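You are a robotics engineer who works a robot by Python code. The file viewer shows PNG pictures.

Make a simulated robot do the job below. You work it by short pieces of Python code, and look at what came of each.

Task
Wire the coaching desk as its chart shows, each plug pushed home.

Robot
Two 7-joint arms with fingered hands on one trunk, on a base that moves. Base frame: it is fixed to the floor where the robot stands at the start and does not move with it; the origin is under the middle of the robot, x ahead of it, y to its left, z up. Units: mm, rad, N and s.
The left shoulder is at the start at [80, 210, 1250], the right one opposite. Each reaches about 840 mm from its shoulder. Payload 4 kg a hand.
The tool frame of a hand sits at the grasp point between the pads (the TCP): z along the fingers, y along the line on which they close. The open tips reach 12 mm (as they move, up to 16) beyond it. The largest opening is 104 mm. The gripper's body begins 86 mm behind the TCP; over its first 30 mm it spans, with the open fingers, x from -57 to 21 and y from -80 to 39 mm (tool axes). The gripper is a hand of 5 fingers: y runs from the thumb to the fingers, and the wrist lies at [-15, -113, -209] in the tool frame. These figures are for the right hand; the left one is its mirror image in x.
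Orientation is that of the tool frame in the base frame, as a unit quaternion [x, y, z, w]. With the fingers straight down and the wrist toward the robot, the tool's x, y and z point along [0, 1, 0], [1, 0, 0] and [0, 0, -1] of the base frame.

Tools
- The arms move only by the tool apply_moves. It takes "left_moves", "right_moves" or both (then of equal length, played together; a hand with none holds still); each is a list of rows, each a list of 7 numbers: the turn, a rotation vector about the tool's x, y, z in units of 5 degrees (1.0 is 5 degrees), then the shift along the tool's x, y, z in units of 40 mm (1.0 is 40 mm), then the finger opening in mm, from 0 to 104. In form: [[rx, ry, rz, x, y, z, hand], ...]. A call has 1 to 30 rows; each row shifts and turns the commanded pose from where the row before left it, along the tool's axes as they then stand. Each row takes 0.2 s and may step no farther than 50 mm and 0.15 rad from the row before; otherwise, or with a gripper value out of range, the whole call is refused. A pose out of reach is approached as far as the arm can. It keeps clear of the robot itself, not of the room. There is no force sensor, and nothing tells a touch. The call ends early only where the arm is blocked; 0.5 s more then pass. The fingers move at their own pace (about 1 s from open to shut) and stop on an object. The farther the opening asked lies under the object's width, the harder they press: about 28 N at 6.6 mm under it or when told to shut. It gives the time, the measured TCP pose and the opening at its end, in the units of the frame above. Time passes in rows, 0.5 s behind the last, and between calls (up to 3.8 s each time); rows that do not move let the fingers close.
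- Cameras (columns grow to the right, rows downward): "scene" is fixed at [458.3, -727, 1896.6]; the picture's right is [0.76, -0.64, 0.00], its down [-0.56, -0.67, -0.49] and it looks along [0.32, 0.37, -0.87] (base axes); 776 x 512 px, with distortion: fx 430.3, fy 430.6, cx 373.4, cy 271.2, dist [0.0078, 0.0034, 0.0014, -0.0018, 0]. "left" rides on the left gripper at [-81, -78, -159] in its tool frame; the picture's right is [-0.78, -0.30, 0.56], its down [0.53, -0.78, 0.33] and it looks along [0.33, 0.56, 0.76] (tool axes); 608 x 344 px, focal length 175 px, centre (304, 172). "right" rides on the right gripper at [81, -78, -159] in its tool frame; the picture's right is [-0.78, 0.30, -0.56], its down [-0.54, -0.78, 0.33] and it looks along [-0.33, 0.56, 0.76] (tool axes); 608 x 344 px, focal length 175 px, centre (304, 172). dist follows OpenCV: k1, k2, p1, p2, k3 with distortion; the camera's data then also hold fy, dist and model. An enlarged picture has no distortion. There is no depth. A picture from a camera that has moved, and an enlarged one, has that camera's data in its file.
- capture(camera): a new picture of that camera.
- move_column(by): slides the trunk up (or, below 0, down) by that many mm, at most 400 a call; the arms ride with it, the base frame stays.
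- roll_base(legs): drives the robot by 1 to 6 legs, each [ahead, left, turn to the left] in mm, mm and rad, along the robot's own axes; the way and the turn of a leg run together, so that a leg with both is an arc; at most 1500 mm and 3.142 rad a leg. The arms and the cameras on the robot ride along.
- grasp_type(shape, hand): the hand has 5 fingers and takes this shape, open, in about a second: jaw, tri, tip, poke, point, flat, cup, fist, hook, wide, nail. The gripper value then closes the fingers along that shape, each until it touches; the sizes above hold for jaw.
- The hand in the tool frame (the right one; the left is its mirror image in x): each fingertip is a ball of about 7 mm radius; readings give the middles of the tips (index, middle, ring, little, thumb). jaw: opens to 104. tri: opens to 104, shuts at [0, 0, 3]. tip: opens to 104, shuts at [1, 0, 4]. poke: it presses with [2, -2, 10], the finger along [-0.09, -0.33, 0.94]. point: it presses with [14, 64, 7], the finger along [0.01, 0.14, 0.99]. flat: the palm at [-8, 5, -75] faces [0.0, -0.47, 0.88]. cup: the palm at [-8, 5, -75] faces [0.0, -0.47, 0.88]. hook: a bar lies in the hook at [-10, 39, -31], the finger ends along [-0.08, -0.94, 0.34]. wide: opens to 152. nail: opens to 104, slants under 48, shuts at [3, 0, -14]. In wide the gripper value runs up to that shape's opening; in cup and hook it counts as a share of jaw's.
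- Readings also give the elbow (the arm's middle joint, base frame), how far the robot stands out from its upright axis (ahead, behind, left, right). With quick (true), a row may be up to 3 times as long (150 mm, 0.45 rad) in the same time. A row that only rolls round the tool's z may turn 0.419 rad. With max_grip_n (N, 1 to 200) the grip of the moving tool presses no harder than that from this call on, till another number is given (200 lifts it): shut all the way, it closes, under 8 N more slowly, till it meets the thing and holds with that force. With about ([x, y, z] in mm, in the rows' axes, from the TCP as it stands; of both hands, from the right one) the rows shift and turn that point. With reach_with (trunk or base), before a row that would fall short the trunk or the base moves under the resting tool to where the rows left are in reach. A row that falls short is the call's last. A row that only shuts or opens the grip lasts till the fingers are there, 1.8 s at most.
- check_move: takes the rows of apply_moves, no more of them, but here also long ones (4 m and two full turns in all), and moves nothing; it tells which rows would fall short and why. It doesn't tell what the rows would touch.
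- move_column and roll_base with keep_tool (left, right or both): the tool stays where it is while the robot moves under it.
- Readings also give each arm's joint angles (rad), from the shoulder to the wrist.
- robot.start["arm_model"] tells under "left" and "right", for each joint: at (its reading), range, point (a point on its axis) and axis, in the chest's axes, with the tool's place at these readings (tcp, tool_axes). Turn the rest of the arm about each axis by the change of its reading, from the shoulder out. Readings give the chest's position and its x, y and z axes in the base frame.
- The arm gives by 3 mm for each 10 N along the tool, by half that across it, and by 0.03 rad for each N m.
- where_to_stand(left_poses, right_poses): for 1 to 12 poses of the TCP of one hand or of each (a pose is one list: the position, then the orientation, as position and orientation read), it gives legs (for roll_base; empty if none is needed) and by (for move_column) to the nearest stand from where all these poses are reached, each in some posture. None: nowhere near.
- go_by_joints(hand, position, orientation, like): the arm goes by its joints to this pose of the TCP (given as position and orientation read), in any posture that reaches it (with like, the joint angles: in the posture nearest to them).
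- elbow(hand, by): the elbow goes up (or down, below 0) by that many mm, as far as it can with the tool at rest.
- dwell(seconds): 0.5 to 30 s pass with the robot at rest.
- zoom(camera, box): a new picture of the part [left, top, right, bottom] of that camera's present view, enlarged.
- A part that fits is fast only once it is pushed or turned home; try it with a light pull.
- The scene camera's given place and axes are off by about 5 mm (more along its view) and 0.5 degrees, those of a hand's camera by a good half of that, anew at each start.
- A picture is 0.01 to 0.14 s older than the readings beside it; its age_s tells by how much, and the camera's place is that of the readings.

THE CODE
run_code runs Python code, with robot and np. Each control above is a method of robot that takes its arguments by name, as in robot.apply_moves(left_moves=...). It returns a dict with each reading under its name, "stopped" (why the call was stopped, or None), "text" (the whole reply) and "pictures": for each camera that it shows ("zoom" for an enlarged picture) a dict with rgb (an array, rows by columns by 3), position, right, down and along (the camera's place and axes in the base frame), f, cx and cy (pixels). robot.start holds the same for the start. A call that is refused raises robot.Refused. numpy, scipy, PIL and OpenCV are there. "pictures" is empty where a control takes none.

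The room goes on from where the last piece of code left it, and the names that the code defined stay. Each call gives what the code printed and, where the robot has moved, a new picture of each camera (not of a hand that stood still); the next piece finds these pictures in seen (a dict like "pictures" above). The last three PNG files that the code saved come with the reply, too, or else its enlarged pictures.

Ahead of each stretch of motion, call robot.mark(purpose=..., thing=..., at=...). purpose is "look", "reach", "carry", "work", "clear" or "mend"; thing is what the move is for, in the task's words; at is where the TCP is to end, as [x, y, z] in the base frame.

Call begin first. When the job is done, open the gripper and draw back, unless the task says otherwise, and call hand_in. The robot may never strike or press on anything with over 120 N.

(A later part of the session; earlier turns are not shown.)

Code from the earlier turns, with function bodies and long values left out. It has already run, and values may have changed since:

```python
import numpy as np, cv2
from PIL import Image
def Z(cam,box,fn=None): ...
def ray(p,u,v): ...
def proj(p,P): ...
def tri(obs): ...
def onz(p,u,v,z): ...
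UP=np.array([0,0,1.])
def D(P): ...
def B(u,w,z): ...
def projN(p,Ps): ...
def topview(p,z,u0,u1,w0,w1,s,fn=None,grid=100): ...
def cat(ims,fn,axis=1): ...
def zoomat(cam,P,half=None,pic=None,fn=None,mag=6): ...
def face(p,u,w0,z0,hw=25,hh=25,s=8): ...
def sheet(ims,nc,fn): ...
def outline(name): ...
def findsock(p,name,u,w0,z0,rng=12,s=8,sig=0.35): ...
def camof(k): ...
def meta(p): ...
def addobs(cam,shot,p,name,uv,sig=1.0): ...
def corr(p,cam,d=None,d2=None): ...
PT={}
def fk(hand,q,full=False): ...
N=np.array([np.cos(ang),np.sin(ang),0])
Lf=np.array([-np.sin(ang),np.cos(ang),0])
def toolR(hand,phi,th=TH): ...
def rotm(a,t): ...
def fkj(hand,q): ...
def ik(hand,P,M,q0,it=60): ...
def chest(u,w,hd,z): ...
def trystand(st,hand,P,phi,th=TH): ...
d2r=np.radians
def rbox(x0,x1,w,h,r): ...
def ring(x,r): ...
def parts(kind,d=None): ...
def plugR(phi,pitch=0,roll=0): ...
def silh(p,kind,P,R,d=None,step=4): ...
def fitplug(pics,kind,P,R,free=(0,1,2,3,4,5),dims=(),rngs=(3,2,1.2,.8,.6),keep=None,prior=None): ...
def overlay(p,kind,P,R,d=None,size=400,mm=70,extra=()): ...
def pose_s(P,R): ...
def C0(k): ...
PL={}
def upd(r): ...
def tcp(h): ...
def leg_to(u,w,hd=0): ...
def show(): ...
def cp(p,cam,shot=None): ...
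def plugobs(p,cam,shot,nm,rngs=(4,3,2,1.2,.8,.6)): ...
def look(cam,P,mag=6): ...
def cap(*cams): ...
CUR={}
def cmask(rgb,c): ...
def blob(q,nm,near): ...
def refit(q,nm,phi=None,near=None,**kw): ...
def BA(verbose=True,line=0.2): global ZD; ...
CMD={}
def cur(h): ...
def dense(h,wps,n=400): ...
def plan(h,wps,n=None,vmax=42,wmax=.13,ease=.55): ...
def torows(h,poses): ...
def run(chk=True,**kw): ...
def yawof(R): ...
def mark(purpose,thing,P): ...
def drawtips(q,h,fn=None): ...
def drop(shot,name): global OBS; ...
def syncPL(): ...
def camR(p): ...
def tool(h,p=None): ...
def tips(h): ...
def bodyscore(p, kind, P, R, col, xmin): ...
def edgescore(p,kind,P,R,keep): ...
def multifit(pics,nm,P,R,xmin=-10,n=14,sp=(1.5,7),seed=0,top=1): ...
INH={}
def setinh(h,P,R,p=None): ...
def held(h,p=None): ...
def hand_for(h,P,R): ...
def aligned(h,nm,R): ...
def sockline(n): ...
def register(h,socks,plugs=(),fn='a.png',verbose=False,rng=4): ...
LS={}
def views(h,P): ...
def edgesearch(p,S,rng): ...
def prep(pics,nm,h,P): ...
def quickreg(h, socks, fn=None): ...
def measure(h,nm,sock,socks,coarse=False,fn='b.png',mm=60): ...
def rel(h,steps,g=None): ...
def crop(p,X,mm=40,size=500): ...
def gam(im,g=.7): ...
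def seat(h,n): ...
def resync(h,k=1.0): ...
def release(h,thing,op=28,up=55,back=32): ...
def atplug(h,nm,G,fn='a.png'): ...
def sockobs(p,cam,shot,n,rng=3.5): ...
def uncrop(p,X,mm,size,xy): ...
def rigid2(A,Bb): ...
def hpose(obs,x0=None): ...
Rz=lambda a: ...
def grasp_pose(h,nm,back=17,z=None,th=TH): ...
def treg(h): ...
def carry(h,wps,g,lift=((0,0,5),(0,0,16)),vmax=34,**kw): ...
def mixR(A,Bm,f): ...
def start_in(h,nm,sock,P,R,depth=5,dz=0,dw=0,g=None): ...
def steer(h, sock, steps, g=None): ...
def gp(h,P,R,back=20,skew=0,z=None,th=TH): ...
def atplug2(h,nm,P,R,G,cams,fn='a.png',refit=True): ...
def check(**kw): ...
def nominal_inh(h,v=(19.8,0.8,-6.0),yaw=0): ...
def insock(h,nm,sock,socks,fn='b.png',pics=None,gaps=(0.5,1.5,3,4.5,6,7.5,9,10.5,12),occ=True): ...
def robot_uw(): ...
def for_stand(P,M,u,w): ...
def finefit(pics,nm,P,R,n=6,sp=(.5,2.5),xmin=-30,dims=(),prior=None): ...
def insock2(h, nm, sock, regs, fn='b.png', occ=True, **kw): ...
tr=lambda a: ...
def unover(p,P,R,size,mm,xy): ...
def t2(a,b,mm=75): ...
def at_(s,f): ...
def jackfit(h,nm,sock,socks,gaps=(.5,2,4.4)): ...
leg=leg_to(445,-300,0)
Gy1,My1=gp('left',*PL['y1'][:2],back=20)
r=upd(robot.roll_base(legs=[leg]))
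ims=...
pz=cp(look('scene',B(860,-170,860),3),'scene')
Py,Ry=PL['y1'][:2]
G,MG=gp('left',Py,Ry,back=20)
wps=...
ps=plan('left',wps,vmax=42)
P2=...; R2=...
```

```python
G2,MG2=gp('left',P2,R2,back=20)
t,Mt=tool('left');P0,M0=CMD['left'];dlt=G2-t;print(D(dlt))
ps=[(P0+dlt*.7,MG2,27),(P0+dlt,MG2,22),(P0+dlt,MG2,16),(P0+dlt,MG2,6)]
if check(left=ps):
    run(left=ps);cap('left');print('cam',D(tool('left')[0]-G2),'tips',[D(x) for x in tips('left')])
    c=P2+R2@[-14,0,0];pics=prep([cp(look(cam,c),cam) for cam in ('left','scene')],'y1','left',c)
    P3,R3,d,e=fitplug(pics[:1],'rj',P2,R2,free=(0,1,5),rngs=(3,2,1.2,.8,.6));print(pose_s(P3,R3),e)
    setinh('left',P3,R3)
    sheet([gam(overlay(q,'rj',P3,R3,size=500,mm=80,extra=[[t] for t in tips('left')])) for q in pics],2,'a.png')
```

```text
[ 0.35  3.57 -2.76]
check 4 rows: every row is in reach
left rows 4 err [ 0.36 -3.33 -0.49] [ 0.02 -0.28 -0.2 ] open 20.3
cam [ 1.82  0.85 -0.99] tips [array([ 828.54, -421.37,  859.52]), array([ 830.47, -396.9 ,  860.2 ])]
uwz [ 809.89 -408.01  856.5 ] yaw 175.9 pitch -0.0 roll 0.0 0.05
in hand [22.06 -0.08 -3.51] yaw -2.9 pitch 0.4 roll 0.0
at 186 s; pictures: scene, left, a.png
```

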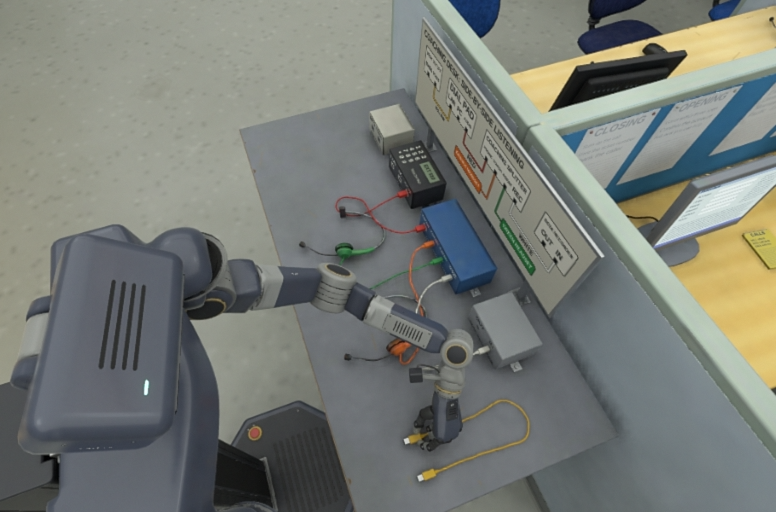

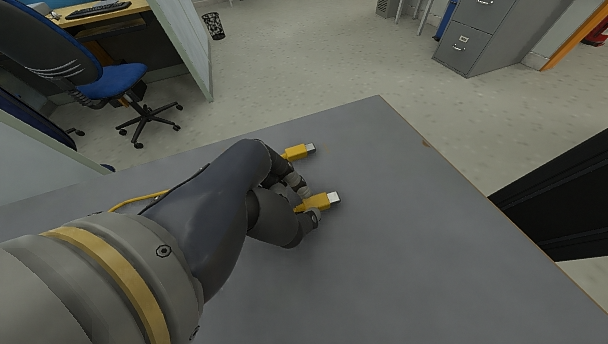

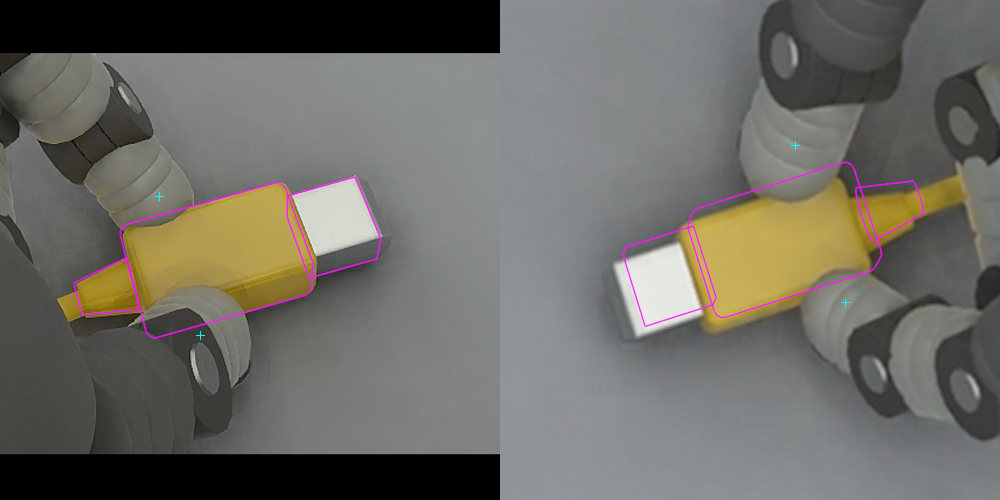

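```python
PL.pop('y1');resync('left',1.0)
P0,M0=CMD['left']
pl=carry('left',[(P0+B(0,25,45),M0,6),(P0+B(0,66,62),M0,6)],6,vmax=24)
Py,Ry=PL['y2'][:2];G,MG=gp('right',Py,Ry,back=20)
resync('right',1.0)
pr=plan('right',[(G+B(0,-70,95),toolR('right',d2r(172)),30),(G+B(0,-10,45),MG,30),(G+B(0,0,22),MG,30)],n=len(pl)+2)
print(len(pl),len(pr))
for a,b in zip(pl+[pl[-1]]*2,pr): print(D(a[0]).round(),D(b[0]).round())
mark('reach','second yellow cord plug',G)
if check(left=pl,right=pr):
    run(left=pl,right=pr)
    cap('scene','right','left')
    c=Py+Ry@[-14,0,0];pics=prep([cp(look(cam,c),cam) for cam in ('right','scene','left')],'y2','right',c)
    P2,R2,d,e=fitplug(pics[:1],'rj',Py,Ry,free=(0,1,5),rngs=(4,3,2,1.2,.8,.6));print(pose_s(P2,R2),e)
    sheet([gam(overlay(q,'rj',P2,R2,size=500,mm=90,extra=[[t] for t in tips('right')])) for q in pics],3,'a.png')
```

```text
left resync [ 1.08 -2.91 -0.63] [-0.02 -0.37  0.  ]
right resync [-1.06 -2.43 -1.39] [ 0.15 -0.15  0.1 ]
8 10
[ 831. -409.  865.] [ 824. -640.  996.]
[ 831. -409.  876.] [ 826. -622.  989.]
[ 831. -405.  883.] [ 828. -598.  978.]
[ 831. -394.  896.] [ 829. -575.  965.]
[ 831. -377.  910.] [ 829. -552.  952.]
[ 831. -359.  918.] [ 829. -530.  937.]
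[ 831. -347.  921.] [ 829. -510.  919.]
[ 831. -343.  922.] [ 829. -496.  901.]
[ 831. -343.  922.] [ 829. -491.  888.]
[ 831. -343.  922.] [ 829. -489.  883.]
check 10 rows: every row is in reach
left rows 10 err [-0.99  1.84  0.04] [ 0.03  0.34 -0.1 ] open 18.2
right rows 10 err [1.43 4.   0.75] [-0.2   0.05 -0.16] open 29.2
uwz [ 808.63 -488.93  856.5 ] yaw 179.7 pitch -0.0 roll 0.0 0.06
at 189 s; pictures: scene, right, left, a.png
```

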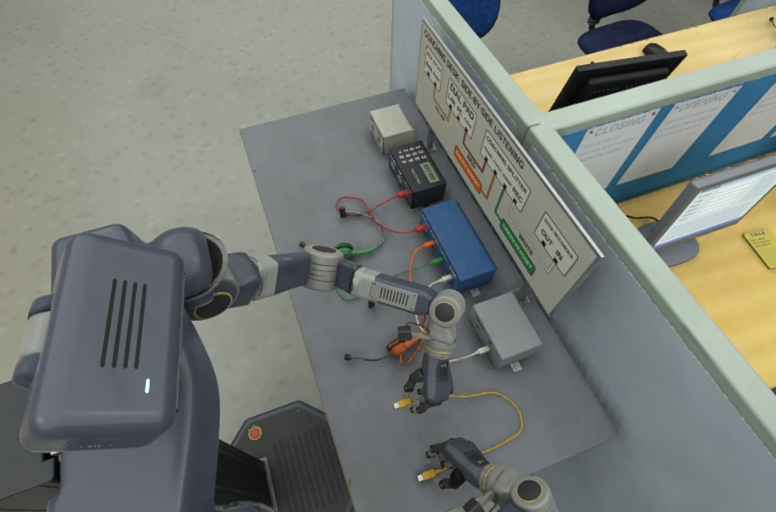

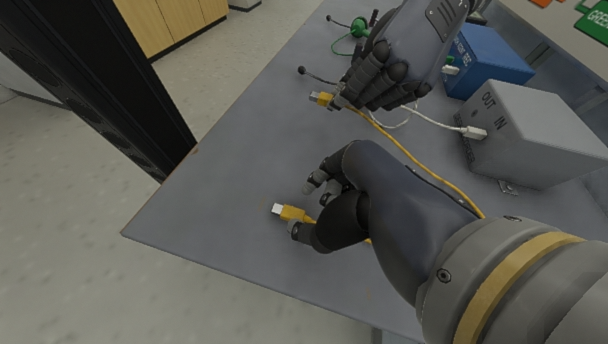

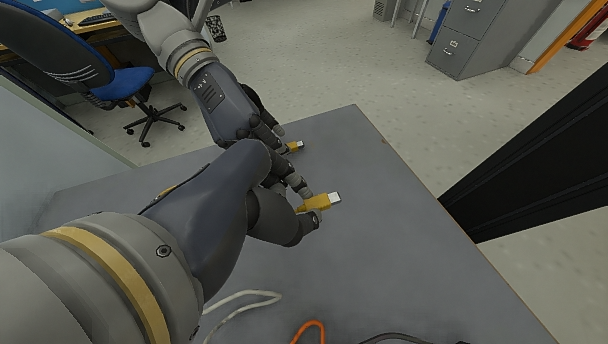

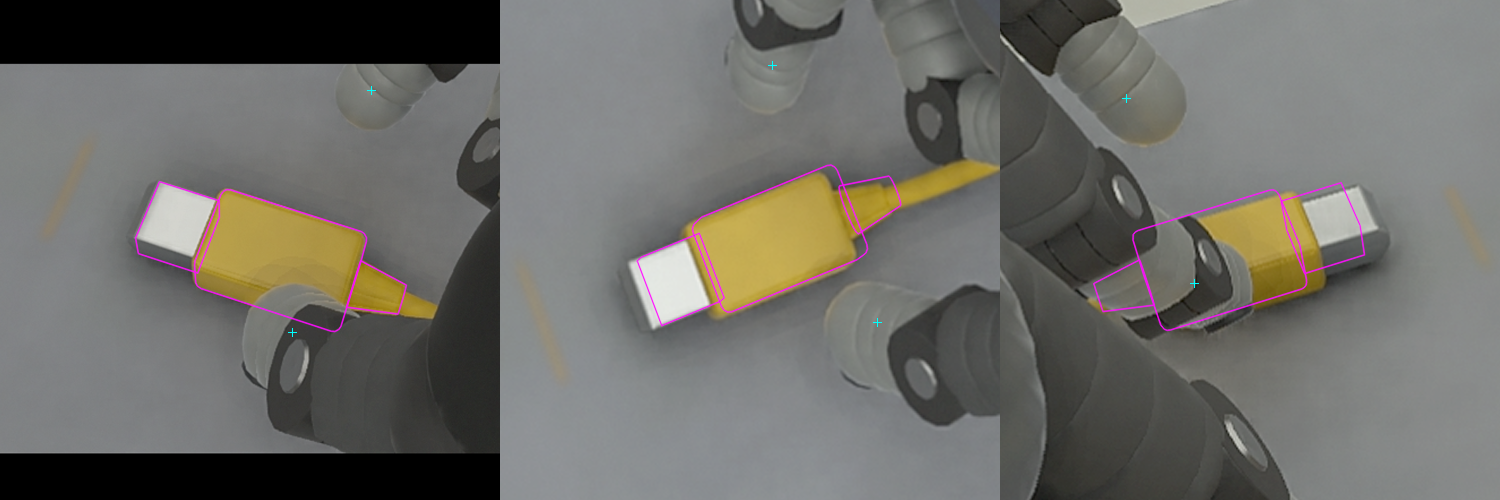

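```python
G2,MG2=gp('right',P2,R2,back=20)
t,Mt=tool('right');P0,M0=CMD['right'];dlt=G2-t;print(D(dlt))
ps=[(P0+dlt*.45+B(0,-1,0),MG2,30),(P0+dlt*.8+B(0,-1,0),MG2,30),(P0+dlt+B(0,-1,1.5),MG2,30)]
if check(right=ps):
    run(right=ps)
    P2,R2=atplug2('right','y2',P2,R2,G2,('right','scene'))
```

```text
[ -0.32  -3.14 -23.59]
check 3 rows: every row is in reach
right rows 3 err [-1.49  2.16  2.54] [-0.12  0.14  0.03] open 29.9
cam [-2.56 -1.65  2.67] tcp [-3.33 -2.29  2.45]
seen from hand uwz [ 808.1 -488.6  856.5] yaw 179.7 pitch -0.0 roll 0.0 0.07 shift [-0.53  0.33  0.  ]
at 190 s; pictures: scene, right, a.png
```

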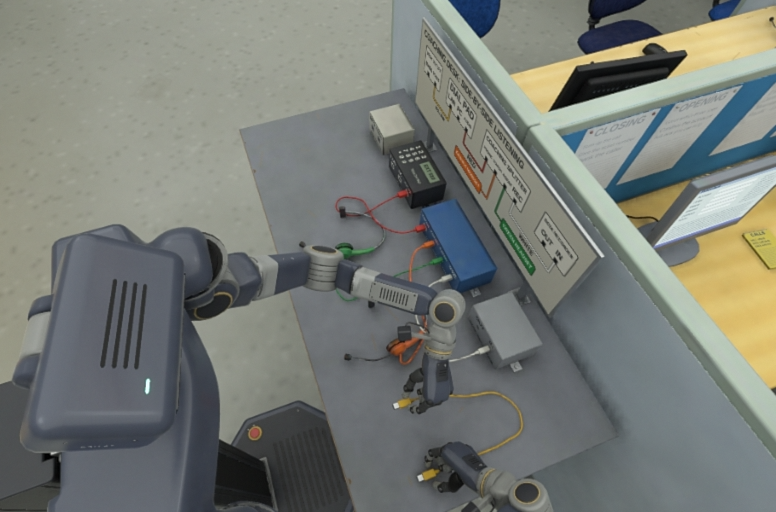

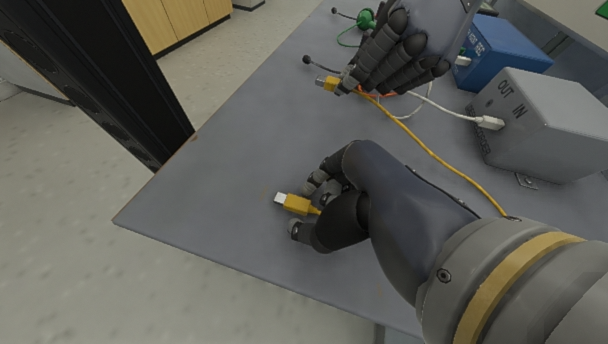

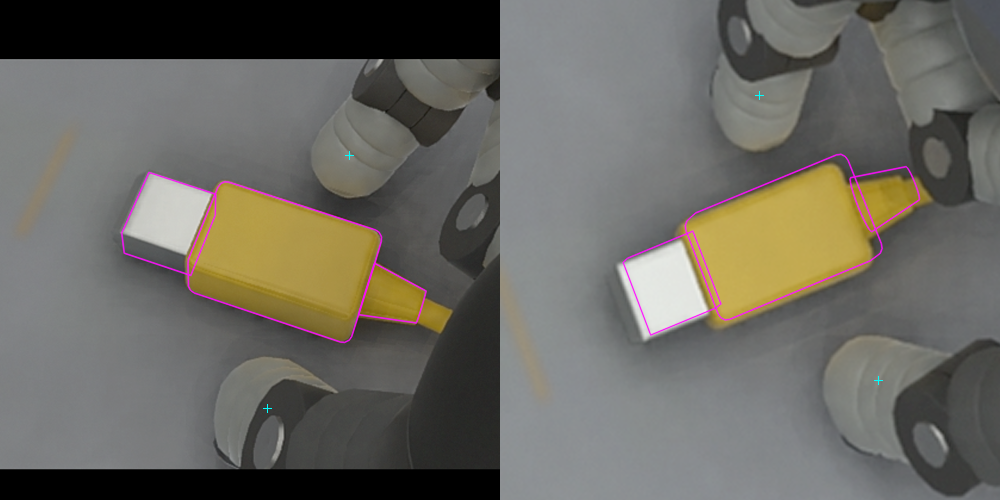

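```python
G2,MG2=gp('right',P2,R2,back=20)
t,Mt=tool('right');P0,M0=CMD['right'];dlt=G2-t;print(D(dlt))
ps=[(P0+dlt*.6,MG2,27),(P0+dlt*.85,MG2,22),(P0+dlt*.85,MG2,16),(P0+dlt*.85,MG2,6)]
if check(right=ps):
    run(right=ps);cap('right');print('cam',D(tool('right')[0]-G2),'tips',[D(x) for x in tips('right')])
    c=P2+R2@[-14,0,0];pics=prep([cp(look(cam,c),cam) for cam in ('right','scene')],'y2','right',c)
    P3,R3,d,e=fitplug(pics[:1],'rj',P2,R2,free=(0,1,5),rngs=(3,2,1.2,.8,.6));print(pose_s(P3,R3),e)
    setinh('right',P3,R3)
    sheet([gam(overlay(q,'rj',P3,R3,size=500,mm=80,extra=[[t] for t in tips('right')])) for q in pics],2,'a.png')
st=(443,-304,0,1249)
for u in (850,920):
  for z in (1080,1120):
    for ph in (-170,-130,-90,-50):
        q,e,el=trystand(st,'left',B(u,-240,z),d2r(ph));q2,e2,el2=trystand(st,'right',B(u,-610,z),d2r(-ph))
        print(u,z,ph,'L',np.round(q,1),e,el.round(),'R',np.round(q2,1),e2,el2.round())
```

```text
[ 2.02  2.   -2.67]
check 4 rows: every row is in reach
right rows 4 err [-0.6   2.06  2.41] [-0.01  0.16 -0.04] open 17.2
cam [ 0.23 -0.13  1.24] tips [array([ 828.54, -477.43,  860.97]), array([ 827.46, -501.03,  862.39])]
uwz [ 808.59 -487.76  856.5 ] yaw -179.5 pitch -0.0 roll 0.0 0.08
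in hand [21.66 -1.02 -5.95] yaw 0.6 pitch -0.2 roll -0.0
850 1080 -170 L [ 0.6  1.2 -1.1  1.4  1.9 -1.6 -0.4] 0.0 [ 740.   78. 1137.] R [ 1.   1.4 -1.3  1.1  2.1 -1.9 -0.9] 0.0 [ 652. -778. 1201.]
850 1080 -130 L [ 0.8  0.9 -1.   1.9  1.4 -1.5  0.3] 0.0 [ 674.   80. 1057.] R [ 1.3  1.2 -1.1  1.5  1.9 -1.7 -0.3] 0.0 [ 568. -781. 1123.]
850 1080 -90 L [-1.2  1.3  1.4  2.3 -0.6 -1.8 -0.6] 0.0 [ 595. -368. 1153.] R [ 1.4  0.8 -0.8  1.9  1.3 -1.7  0.3] 0.0 [ 533. -721. 1033.]
850 1080 -50 L [-1.4  0.6  0.9  2.3 -0.9 -1.7  0.7] 0.0 [ 527. -265. 1003.] R [ 1.3  0.6 -0.8  2.3  0.6 -1.8  0.9] 0.0 [ 547. -663.  990.]
850 1120 -170 L [ 0.6  1.3 -1.1  1.4  2.  -1.7 -0.3] 0.0 [ 750.   78. 1161.] R [ 1.   1.5 -1.3  1.1  2.2 -2.  -0.9] 0.0 [ 657. -779. 1221.]
850 1120 -130 L [-0.9  1.9  1.7  1.9 -1.2 -1.9 -1.4] 0.0 [ 679. -325. 1354.] R [ 1.3  1.3 -1.   1.5  1.9 -1.7 -0.3] 0.0 [ 577. -789. 1146.]
850 1120 -90 L [-1.3  1.6  1.4  2.2 -0.9 -1.6 -0.7] 0.0 [ 591. -384. 1269.] R [ 1.4  1.  -0.8  1.9  1.5 -1.6  0.4] 0.0 [ 535. -755. 1072.]
850 1120 -50 L [-1.5  1.   0.9  2.3 -1.1 -1.6  0.5] 0.0 [ 519. -335. 1072.] R [ 1.5  1.  -1.   2.3  1.  -1.7  1.2] 0.0 [ 524. -761. 1079.]
920 1080 -170 L [ 0.4  1.3 -1.   1.1  1.8 -1.7 -0.5] 0.0 [ 773.   37. 1152.] R [ 0.8  1.5 -1.3  0.7  2.  -2.  -1.1] 2.5 [ 719. -735. 1210.]
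920 1080 -130 L [ 0.6  1.  -0.8  1.6  1.3 -1.6  0.2] 0.0 [ 711.   47. 1064.] R [ 1.1  1.2 -1.   1.2  1.8 -1.7 -0.4] 0.0 [ 632. -767. 1135.]
920 1080 -90 L [-0.3  0.6  0.2  2.   0.3 -1.9  0.4] 0.0 [ 664. -138.  989.] R [ 1.2  0.9 -0.8  1.7  1.3 -1.5  0.3] 0.0 [ 581. -734. 1055.]
920 1080 -50 L [-1.2  0.8  0.9  2.1 -0.8 -1.6  0.7] 0.0 [ 572. -287. 1026.] R [ 1.1  0.7 -0.7  2.1  0.5 -1.7  1. ] 0.0 [ 593. -674. 1006.]
920 1120 -170 L [ 0.4  1.4 -1.   1.1  1.9 -1.8 -0.5] 0.0 [ 780.   38. 1177.] R [ 0.8  1.6 -1.3  0.7  2.2 -2.  -1. ] 10.7 [ 720. -736. 1240.]
920 1120 -130 L [ 0.6  1.1 -0.8  1.6  1.4 -1.6  0.2] 0.0 [ 728.   64. 1100.] R [ 1.1  1.3 -1.   1.2  1.9 -1.7 -0.3] 0.0 [ 640. -773. 1160.]
920 1120 -90 L [-1.1  1.5  1.3  2.  -0.8 -1.7 -0.6] 0.0 [ 643. -366. 1226.] R [ 1.3  1.1 -0.9  1.7  1.4 -1.5  0.4] 0.0 [ 585. -761. 1093.]
920 1120 -50 L [-1.3  1.1  1.   2.1 -1.  -1.5  0.5] 0.0 [ 568. -347. 1096.] R [ 1.3  1.  -1.   2.1  0.8 -1.6  1.2] 0.0 [ 581. -760. 1090.]
at 192 s; pictures: scene, right, a.png
```

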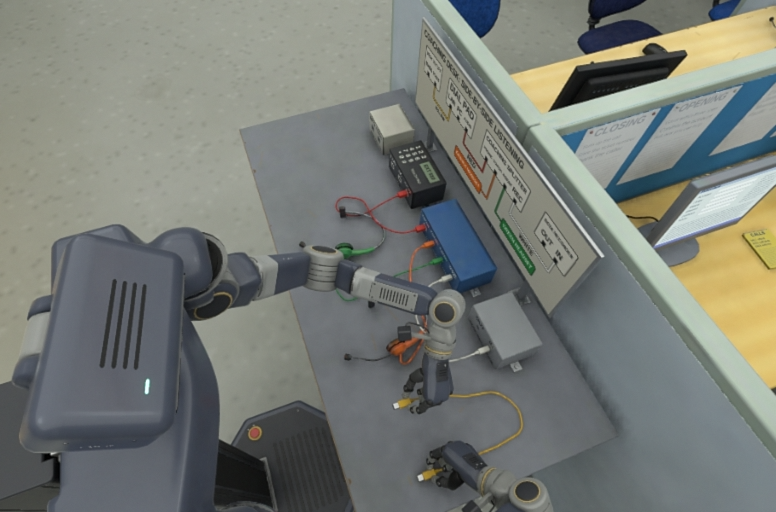

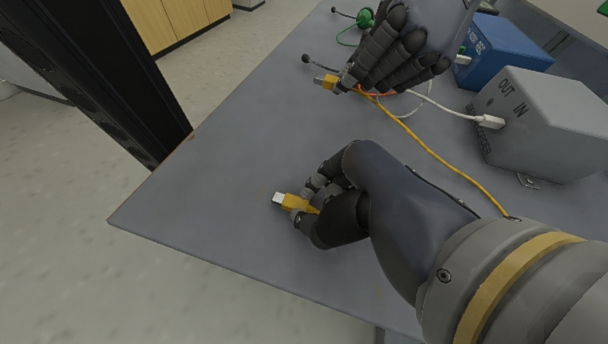

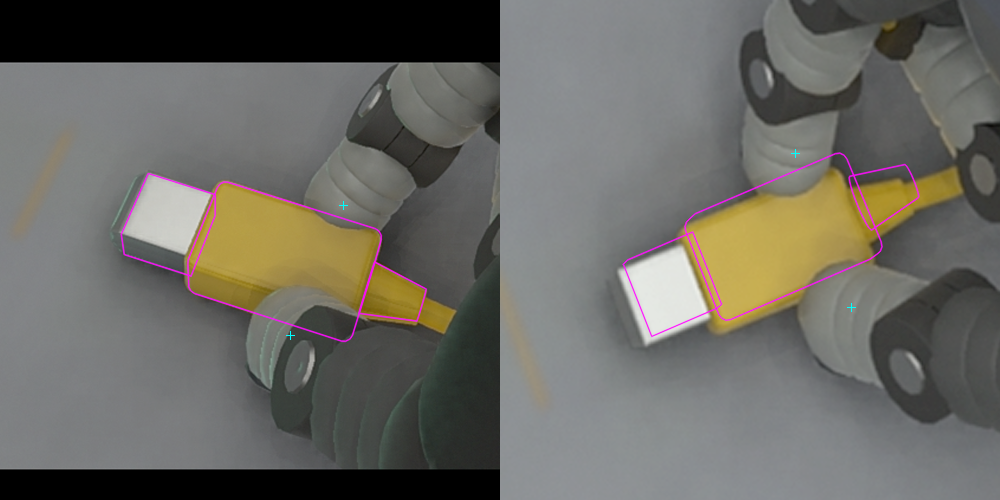

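```python
PL.pop('y2');resync('right',1.0);resync('left',1.0)
n=14
pr=carry('right',[(B(836,-520,985),toolR('right',d2r(168)),6),(B(880,-600,1115),toolR('right',d2r(125)),6)],6,n=n)
pl=carry('left',[(B(838,-330,1005),toolR('left',d2r(-168)),6),(B(880,-240,1115),toolR('left',d2r(-130)),6)],6,lift=((0,0,2),(0,0,6)),n=n)
mark('carry','yellow cord to VOICE and LAN',PT['LAN']-45*N)
if check(left=pl,right=pr):
    run(left=pl,right=pr)
```

```text
right resync [-0.35  2.6   3.12] [-0.03  0.16  0.13]
left resync [-1.63  2.03 -0.3 ] [ 0.21  0.14 -0.08]
check 16 rows: every row is in reach
left rows 16 err [2.15 1.32 0.1 ] [-0.12  0.22  0.22] open 18.2
right rows 16 err [-0.25 -0.22 -2.6 ] [ 0.27 -0.31 -0.2 ] open 16.8
at 196 s; pictures: scene, right, left
```

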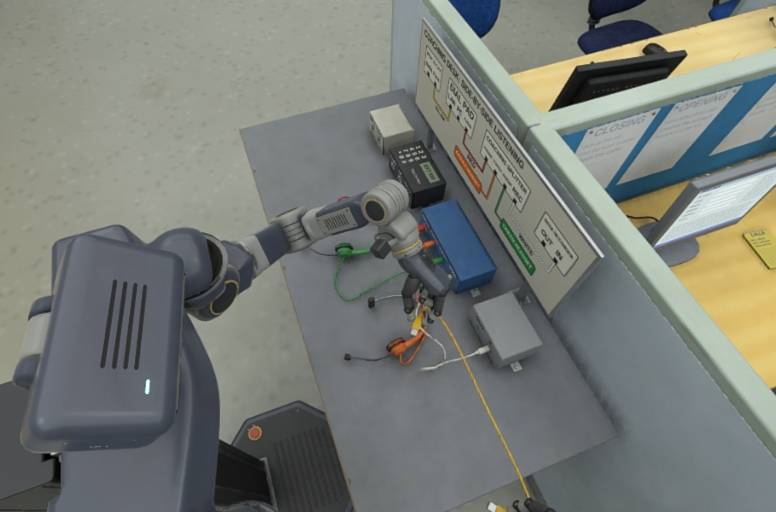

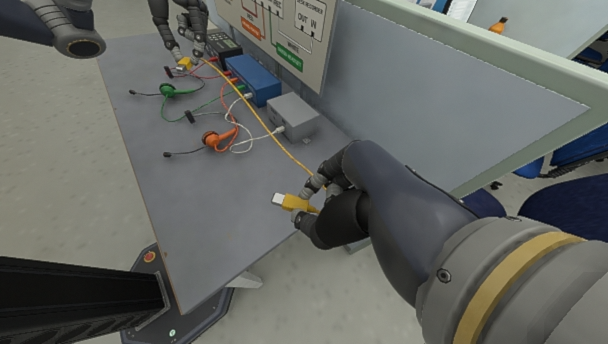

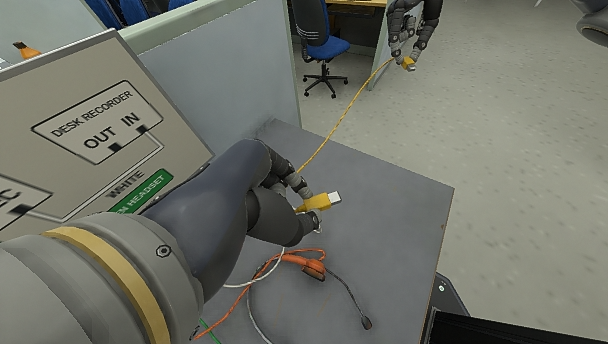

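```python
cap('scene','left','right')
def ymask(p):
    hsv=cv2.cvtColor(p['rgb'].astype(np.uint8),cv2.COLOR_RGB2HSV).astype(int)
    return (hsv[...,0]>=18)&(hsv[...,0]<=30)&(hsv[...,1]>120)&(hsv[...,2]>110)
ps_={c:cp(CUR[c],c) for c in('scene','left','right')}
from scipy.ndimage import distance_transform_edt as edt, map_coordinates
DT={c:edt(~ymask(p)) for c,p in ps_.items()}
for w in range(-600,-230,30):
    U,Z=np.meshgrid(np.arange(860,1040,2.),np.arange(900,1130,2.),indexing='ij')
    X=U[...,None]*N+w*Lf+Z[...,None]*UP;s=0
    for c,p in ps_.items():
        uv=projN(p,X);s=s+np.minimum(map_coordinates(DT[c],[uv[...,1],uv[...,0]],order=1,mode='nearest'),4)
    i=np.unravel_index(s.argmin(),s.shape);print(w,U[i],Z[i],s[i].round(1))
ims=[]
for h,nm in(('left','y1'),('right','y2')):
    Ph,Rh=held(h);p=cp(look(h,Ph-8*Rh[:,0]),h);ims.append(gam(overlay(p,'rj',Ph,Rh,size=500,mm=90)))
for h,o in(('left','right'),('right','left')):
    Ph,Rh=held(h);p=cp(look(o,Ph-8*Rh[:,0]),o);ims.append(gam(overlay(p,'rj',Ph,Rh,size=500,mm=120)))
sheet(ims,4,'a.png')
```

```text
-600 874.0 1114.0 0.7
-570 954.0 1032.0 3.3
-540 948.0 1044.0 0.4
-510 956.0 1022.0 2.5
-480 962.0 1002.0 4.7
-450 968.0 982.0 5.8
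-420 958.0 1006.0 0.9
-390 974.0 976.0 3.6
-360 922.0 1094.0 4.8
-330 944.0 1050.0 2.6
-300 944.0 1058.0 0.1
-270 948.0 1046.0 4.6
-240 872.0 1114.0 0.0
Traceback (most recent call last):
  File "code133", line 17, in <module>
    Ph,Rh=held(h);p=cp(look(h,Ph-8*Rh[:,0]),h);ims.append(gam(overlay(p,'rj',Ph,Rh,size=500,mm=90)))
                       ~~~~^^^^^^^^^^^^^^^^
  File "code17", line 20, in look
    return zoomat(cam,P,pic=corr(CUR[cam],cam),mag=mag)
  File "code8", line 8, in zoomat
    return Z(cam,[round(u-hw),round(v-hh),round(u+hw),round(v+hh)],fn)
TypeError: 'numpy.ndarray' object is not callable
at 196 s; pictures: none, as the robot has not moved
```

```python
import linecache,re
src={k:''.join(v[2]) for k,v in linecache.cache.items() if k.startswith('code') and len(v)>2}
for k,s in src.items():
    for nm_ in ('Z','U','X','DT','edt'):
        m=re.search(r'^def %s\(.*?(?=^\S)'%nm_,s+'\nx',re.S|re.M)
        if m: print(k,m.group(0))
```

```text
code2 def Z(cam,box,fn=None):
    z=robot.zoom(camera=cam,box=[int(b) for b in box])['pictures']['zoom']
    if fn: Image.fromarray(z['rgb']).save(fn)
    return z
at 196 s; pictures: none, as the robot has not moved
```

```python
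def Z(cam,box,fn=None):
    z=robot.zoom(camera=cam,box=[int(b) for b in box])['pictures']['zoom']
    if fn: Image.fromarray(z['rgb']).save(fn)
    return z
ims=[]
for h,nm in(('left','y1'),('right','y2')):
    Ph,Rh=held(h);p=cp(look(h,Ph-8*Rh[:,0]),h);ims.append(gam(overlay(p,'rj',Ph,Rh,size=480,mm=90)))
for h,o in(('left','right'),('right','left')):
    Ph,Rh=held(h);p=cp(look(o,Ph-8*Rh[:,0]),o);ims.append(gam(overlay(p,'rj',Ph,Rh,size=480,mm=160)))
sheet(ims,4,'a.png')
for st in [(460,420,0,1249),(460,380,0,1249)]:
    print(st)
    for h,Pq,ph in [('right',B(1035,351,896),0),('left',B(1035,474,896),0),('left',B(830,640,1010),-70),('left',B(860,620,1000),-50)]:
        q,e,el=trystand(st,h,Pq,d2r(ph));print('  ',h,np.round(q,2),e,el.round())
```

```text
(460, 420, 0, 1249)
   right [-0.79  0.67  0.38  1.09 -1.03 -1.59  2.13] 0.0 [ 652.  339. 1003.]
   left [-0.93  0.75  0.61  1.04 -1.19 -1.52  2.13] 0.0 [ 643.  471. 1018.]
   left [ 0.12 -0.01  0.38  2.4   0.51 -1.72  0.29] 0.0 [518. 621. 949.]
   left [-0.14 -0.07  0.17  2.41 -0.05 -1.53  0.83] 0.0 [495. 633. 951.]
(460, 380, 0, 1249)
   right [-0.85  0.76  0.4   0.96 -1.07 -1.6   2.22] 0.0 [ 658.  321. 1019.]
   left [-0.89  0.67  0.61  1.16 -1.14 -1.5   2.05] 0.0 [ 638.  449. 1004.]
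   left [ 0.38  0.08  0.32  2.33  0.62 -1.81  0.16] 0.0 [544. 587. 949.]
   left [-0.02 -0.05  0.3   2.39  0.12 -1.54  0.66] 0.0 [503. 586. 950.]
at 196 s; pictures: a.png
```

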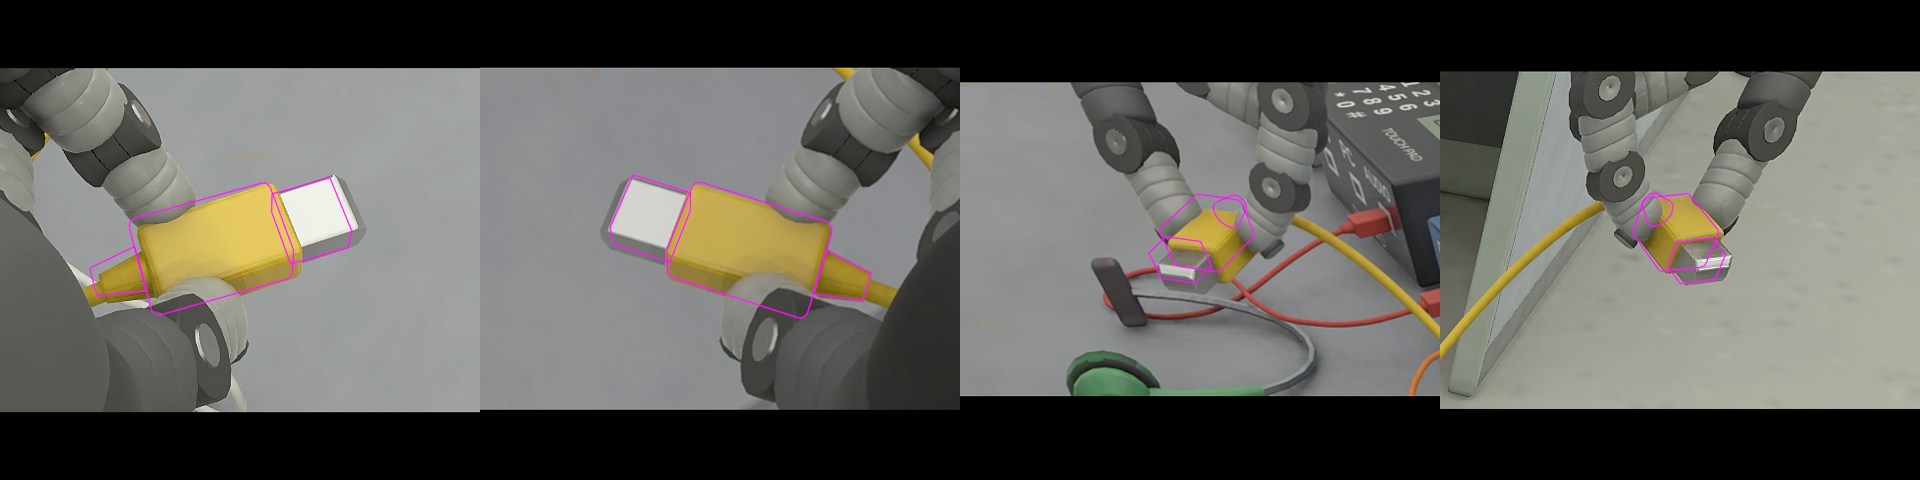

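```python
leg=leg_to(462,400,0);print(leg)
r=upd(robot.roll_base(legs=[leg]));print(r['stopped'])
CMD.clear();print(robot_uw(),D(robot_uw()[0]))
resync('left');resync('right');print(D(CMD['left'][0]),D(CMD['right'][0]))
```

```text
[15.95906270598463, 703.8487889994626, 0.007188820349139702]
None
(array([568.8, 207.7,   0. ]), np.float64(-0.3545932861703855)) [462.78 390.52   0.  ]
[ 901.48  464.82 1114.79] [ 899.46  102.23 1112.79]
at 200 s; pictures: scene, right, left
```

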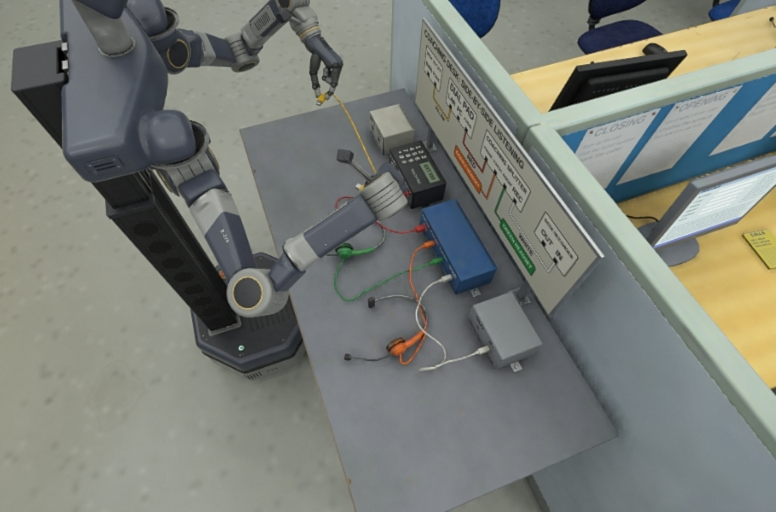

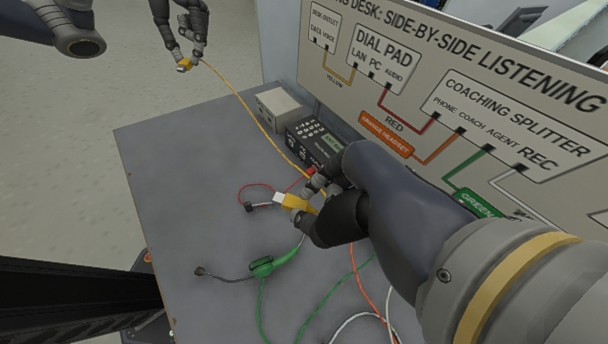

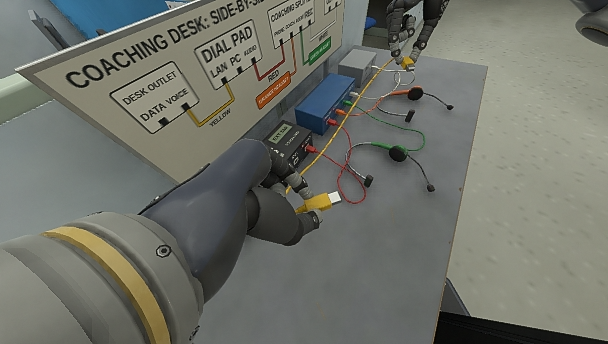

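```python
E,ME=hand_for('right',PT['LAN']-25*N+B(0,0,1),plugR(0));print(D(E))
n=24
pr=plan('right',[(B(905,265,1090),toolR('right',d2r(82)),6),(B(965,345,985),toolR('right',d2r(22)),6),(E+B(-18,0,14),ME,6),(E,ME,6)],n=n)
pl=plan('left',[(B(875,570,1090),toolR('left',d2r(-122)),6),(B(850,622,992),toolR('left',d2r(-112)),6)],n=n-5)
pl+= [pl[-1]]*5
for a,b in zip(pl,pr):
    ta=a[0]+a[1]@INH['left'][0]-45*(a[1]@INH['left'][1])[:,0];tb=b[0]+b[1]@INH['right'][0]-45*(b[1]@INH['right'][1])[:,0]
    wr=b[0]+b[1]@np.array([-15,-113,-209])
    print(D(a[0]).round(),D(b[0]).round(),round(np.linalg.norm(ta-tb)),round(np.linalg.norm(wr-a[0])))
ok=check(left=pl,right=pr)
```

```text
[1021.98  352.23  897.23]
[ 901.  469. 1115.] [ 899.  112. 1113.] 393 546
[ 898.  479. 1114.] [ 900.  133. 1112.] 383 534
[ 896.  493. 1113.] [ 900.  160. 1110.] 370 516
[ 893.  506. 1111.] [ 901.  186. 1107.] 359 499
[ 889.  519. 1109.] [ 901.  210. 1104.] 349 483
[ 886.  532. 1105.] [ 902.  231. 1100.] 342 467
[ 883.  545. 1101.] [ 904.  249. 1095.] 337 453
[ 879.  557. 1097.] [ 905.  264. 1091.] 335 442
[ 875.  569. 1091.] [ 907.  275. 1085.] 335 430
[ 871.  579. 1083.] [ 910.  287. 1079.] 335 418
[ 868.  589. 1073.] [ 914.  297. 1070.] 333 403
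[ 865.  596. 1062.] [ 920.  307. 1061.] 331 387
[ 862.  603. 1051.] [ 926.  316. 1051.] 329 370
[ 859.  608. 1039.] [ 933.  323. 1040.] 326 353
[ 856.  613. 1026.] [ 940.  330. 1028.] 324 335
[ 854.  617. 1013.] [ 948.  336. 1015.] 322 317
[ 852.  620. 1002.] [ 956.  341. 1001.] 320 298
[850. 622. 995.] [964. 345. 987.] 319 277
[850. 622. 992.] [972. 347. 971.] 317 253
[850. 622. 992.] [980. 350. 952.] 317 227
[850. 622. 992.] [991. 352. 931.] 319 202
[850. 622. 992.] [1003.  352.  912.] 325 186
[850. 622. 992.] [1016.  352.  901.] 333 183
[850. 622. 992.] [1022.  352.  897.] 337 183
check 24 rows: every row is in reach
at 200 s; pictures: scene
```

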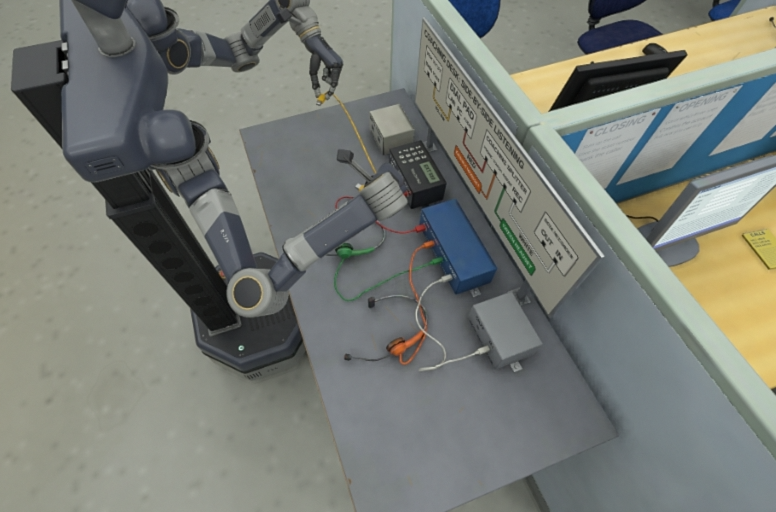

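```python
mark('carry','yellow plug to the dial pad LAN',E)
if ok:
    run(left=pl,right=pr)
    P,R,pics=measure('right','y2','LAN',['LAN','PC'],coarse=True)
```

```text
left rows 24 err [-0.95 -2.59  0.  ] [ 0.05 -0.    0.13] open 15.1
right rows 24 err [ 2.56 -0.83  1.77] [-0.14 -0.28 -0.01] open 15.5
right50 [ 0.02 -0.01  0.02] [-0.11 -0.25  0.13] res 0.5
0.6 uwz [1045.76  351.82  892.2 ] yaw 0.6 pitch -2.9 roll 0.9 0.06
0.6 uwz [1045.76  351.82  892.2 ] yaw 0.6 pitch -2.9 roll 0.9 0.06
0.6 uwz [1045.76  351.82  892.2 ] yaw 0.5 pitch -2.9 roll 0.9 0.06
1.31 uwz [1045.79  351.82  892.19] yaw 0.5 pitch -2.8 roll 0.9 0.06 tip [1057.17  351.93  891.63]
1.31 uwz [1045.78  351.82  892.19] yaw 0.5 pitch -2.8 roll 0.9 0.06 tip [1057.17  351.93  891.64]
1.32 uwz [1045.78  351.82  892.19] yaw 0.5 pitch -2.8 roll 1.0 0.06 tip [1057.17  351.93  891.64]
1.32 uwz [1045.78  351.82  892.2 ] yaw 0.5 pitch -2.8 roll 1.0 0.06 tip [1057.17  351.92  891.63]
in hand [21.28 -0.69 -6.94] yaw 1.1 pitch -3.2 roll 0.9
tip - socket [-11.47   0.94   1.29] front - socket [-22.86   0.84   1.85]
at 206 s; pictures: scene, right, left, b.png
```

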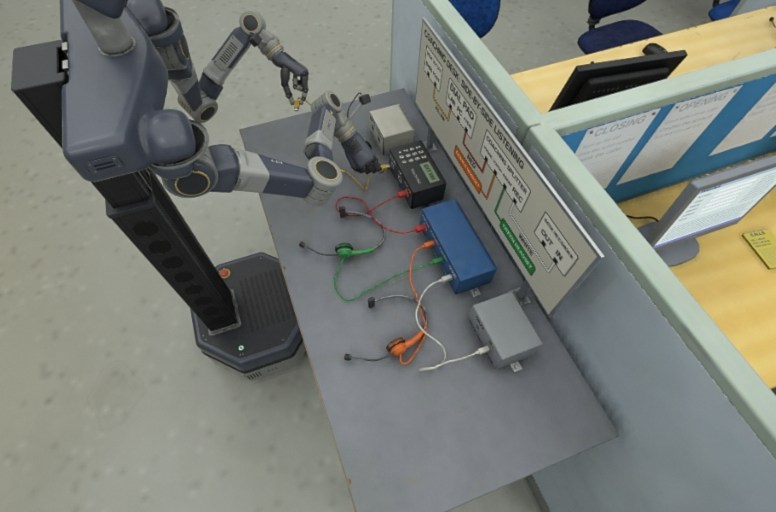

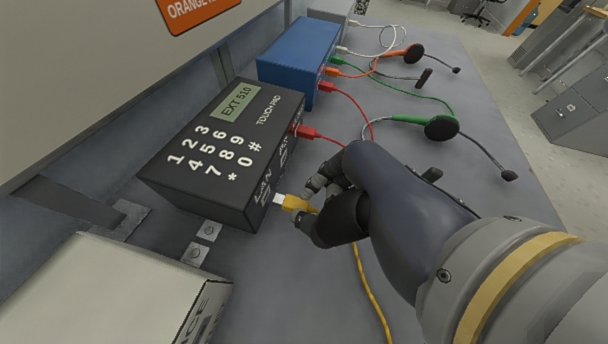

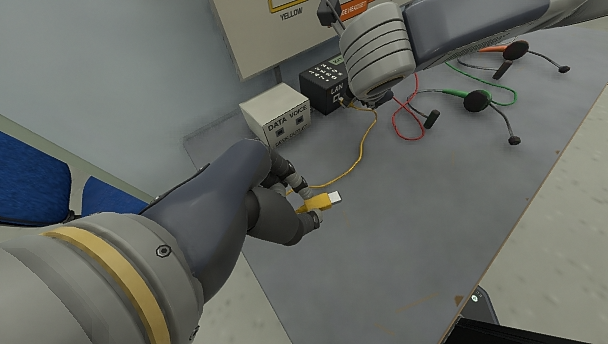

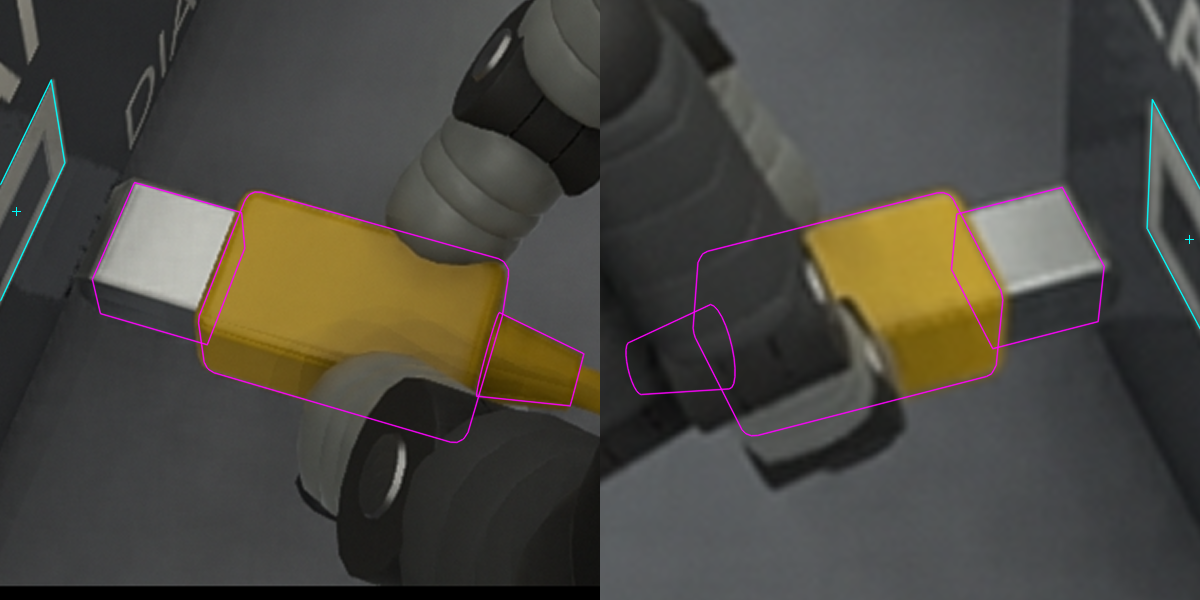

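```python
cap('left');quickreg('left',['DATA','VOICE','LAN'],fn='a.png')
pl_=prep([cp(look('left',P),'left',LS['left'])],'y2','right',P)
pics3=pics+pl_
P,R=finefit(pics3,'y2',P,R,n=3)
print('front - socket',D(P-PT['LAN']))
sheet([gam(overlay(p,'rj',P,R,size=600,mm=70,extra=[sockline('LAN'),[PT['LAN']]])) for p in pics3],3,'b.png')
```

```text
left51 [0.03 0.   0.03] [ 0.04 -0.2   0.  ] res 0.4
4.58 uwz [1045.86  351.8   892.23] yaw 0.3 pitch -2.4 roll 0.1 0.11 tip [1057.25  351.87  891.76]
4.58 uwz [1045.84  351.81  892.25] yaw 0.2 pitch -2.5 roll 0.2 0.09 tip [1057.23  351.85  891.75]
4.59 uwz [1045.87  351.81  892.24] yaw 0.3 pitch -2.4 roll 0.1 0.1 tip [1057.26  351.87  891.77]
front - socket [-22.78   0.82   1.89]
at 206 s; pictures: a.png, b.png
```

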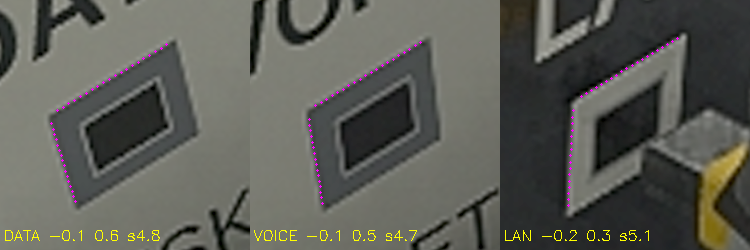

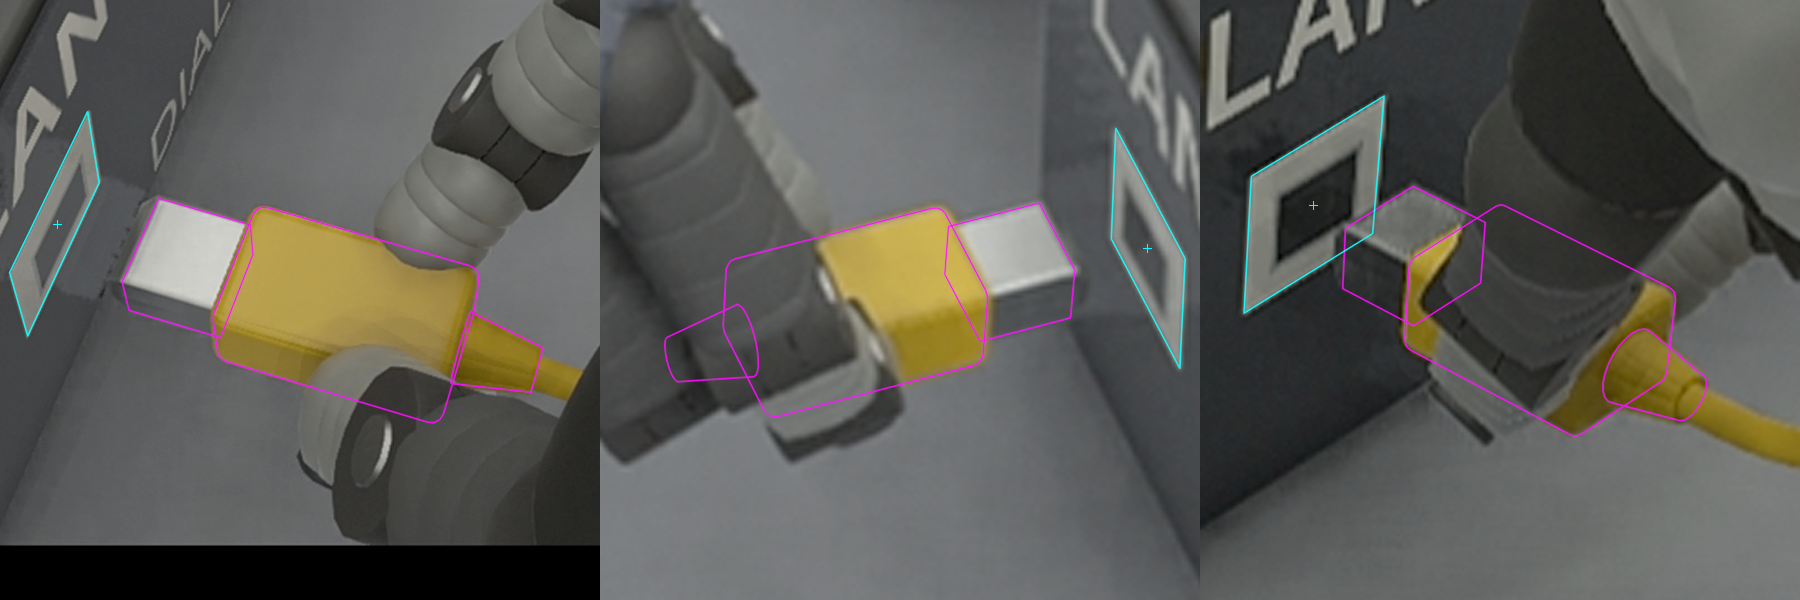

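```python
setinh('right',P,R)
ps=start_in('right','y2','LAN',P,R,depth=5.8,dz=-.1)
print([D(p[0]) for p in ps])
mark('work','push the yellow plug into LAN',ps[-1][0]+12*N)
if check(right=ps):
    run(right=ps)
    P,R=insock2('right','y2','LAN',{'right':['PC'],'scene':None,'left':['DATA','VOICE']},gaps=(6,7.5,9,10.5,12,13.5))
```

```text
in hand [21.35 -0.71 -6.89] yaw 0.9 pitch -2.8 roll 0.1
[array([1024.38,  351.82,  895.44]), array([1027.18,  351.55,  894.24]), array([1029.48,  351.55,  894.24]), array([1031.98,  351.55,  894.24]), array([1034.38,  351.55,  894.24]), array([1036.78,  351.55,  894.24])]
check 6 rows: every row is in reach
right rows 6 err [-0.99 -0.62  1.36] [ 0.07  0.43 -0.22] open 15.5
right52 [0.02 0.01 0.  ] [ 0.12 -0.2  -0.  ] res 0.1
left53 [0.04 0.   0.01] [ 0.01 -0.17 -0.03] res 0.3
LAN -1.12 uwz [1058.55  350.59  890.27] yaw 0.6 pitch 0.7 roll -0.2 0.04 front - socket [-10.09  -0.39  -0.07]
LAN -1.12 uwz [1058.57  350.56  890.21] yaw 0.6 pitch 0.7 roll -0.1 0.03 front - socket [-10.07  -0.42  -0.13]
at 208 s; pictures: scene, right, b.png
```

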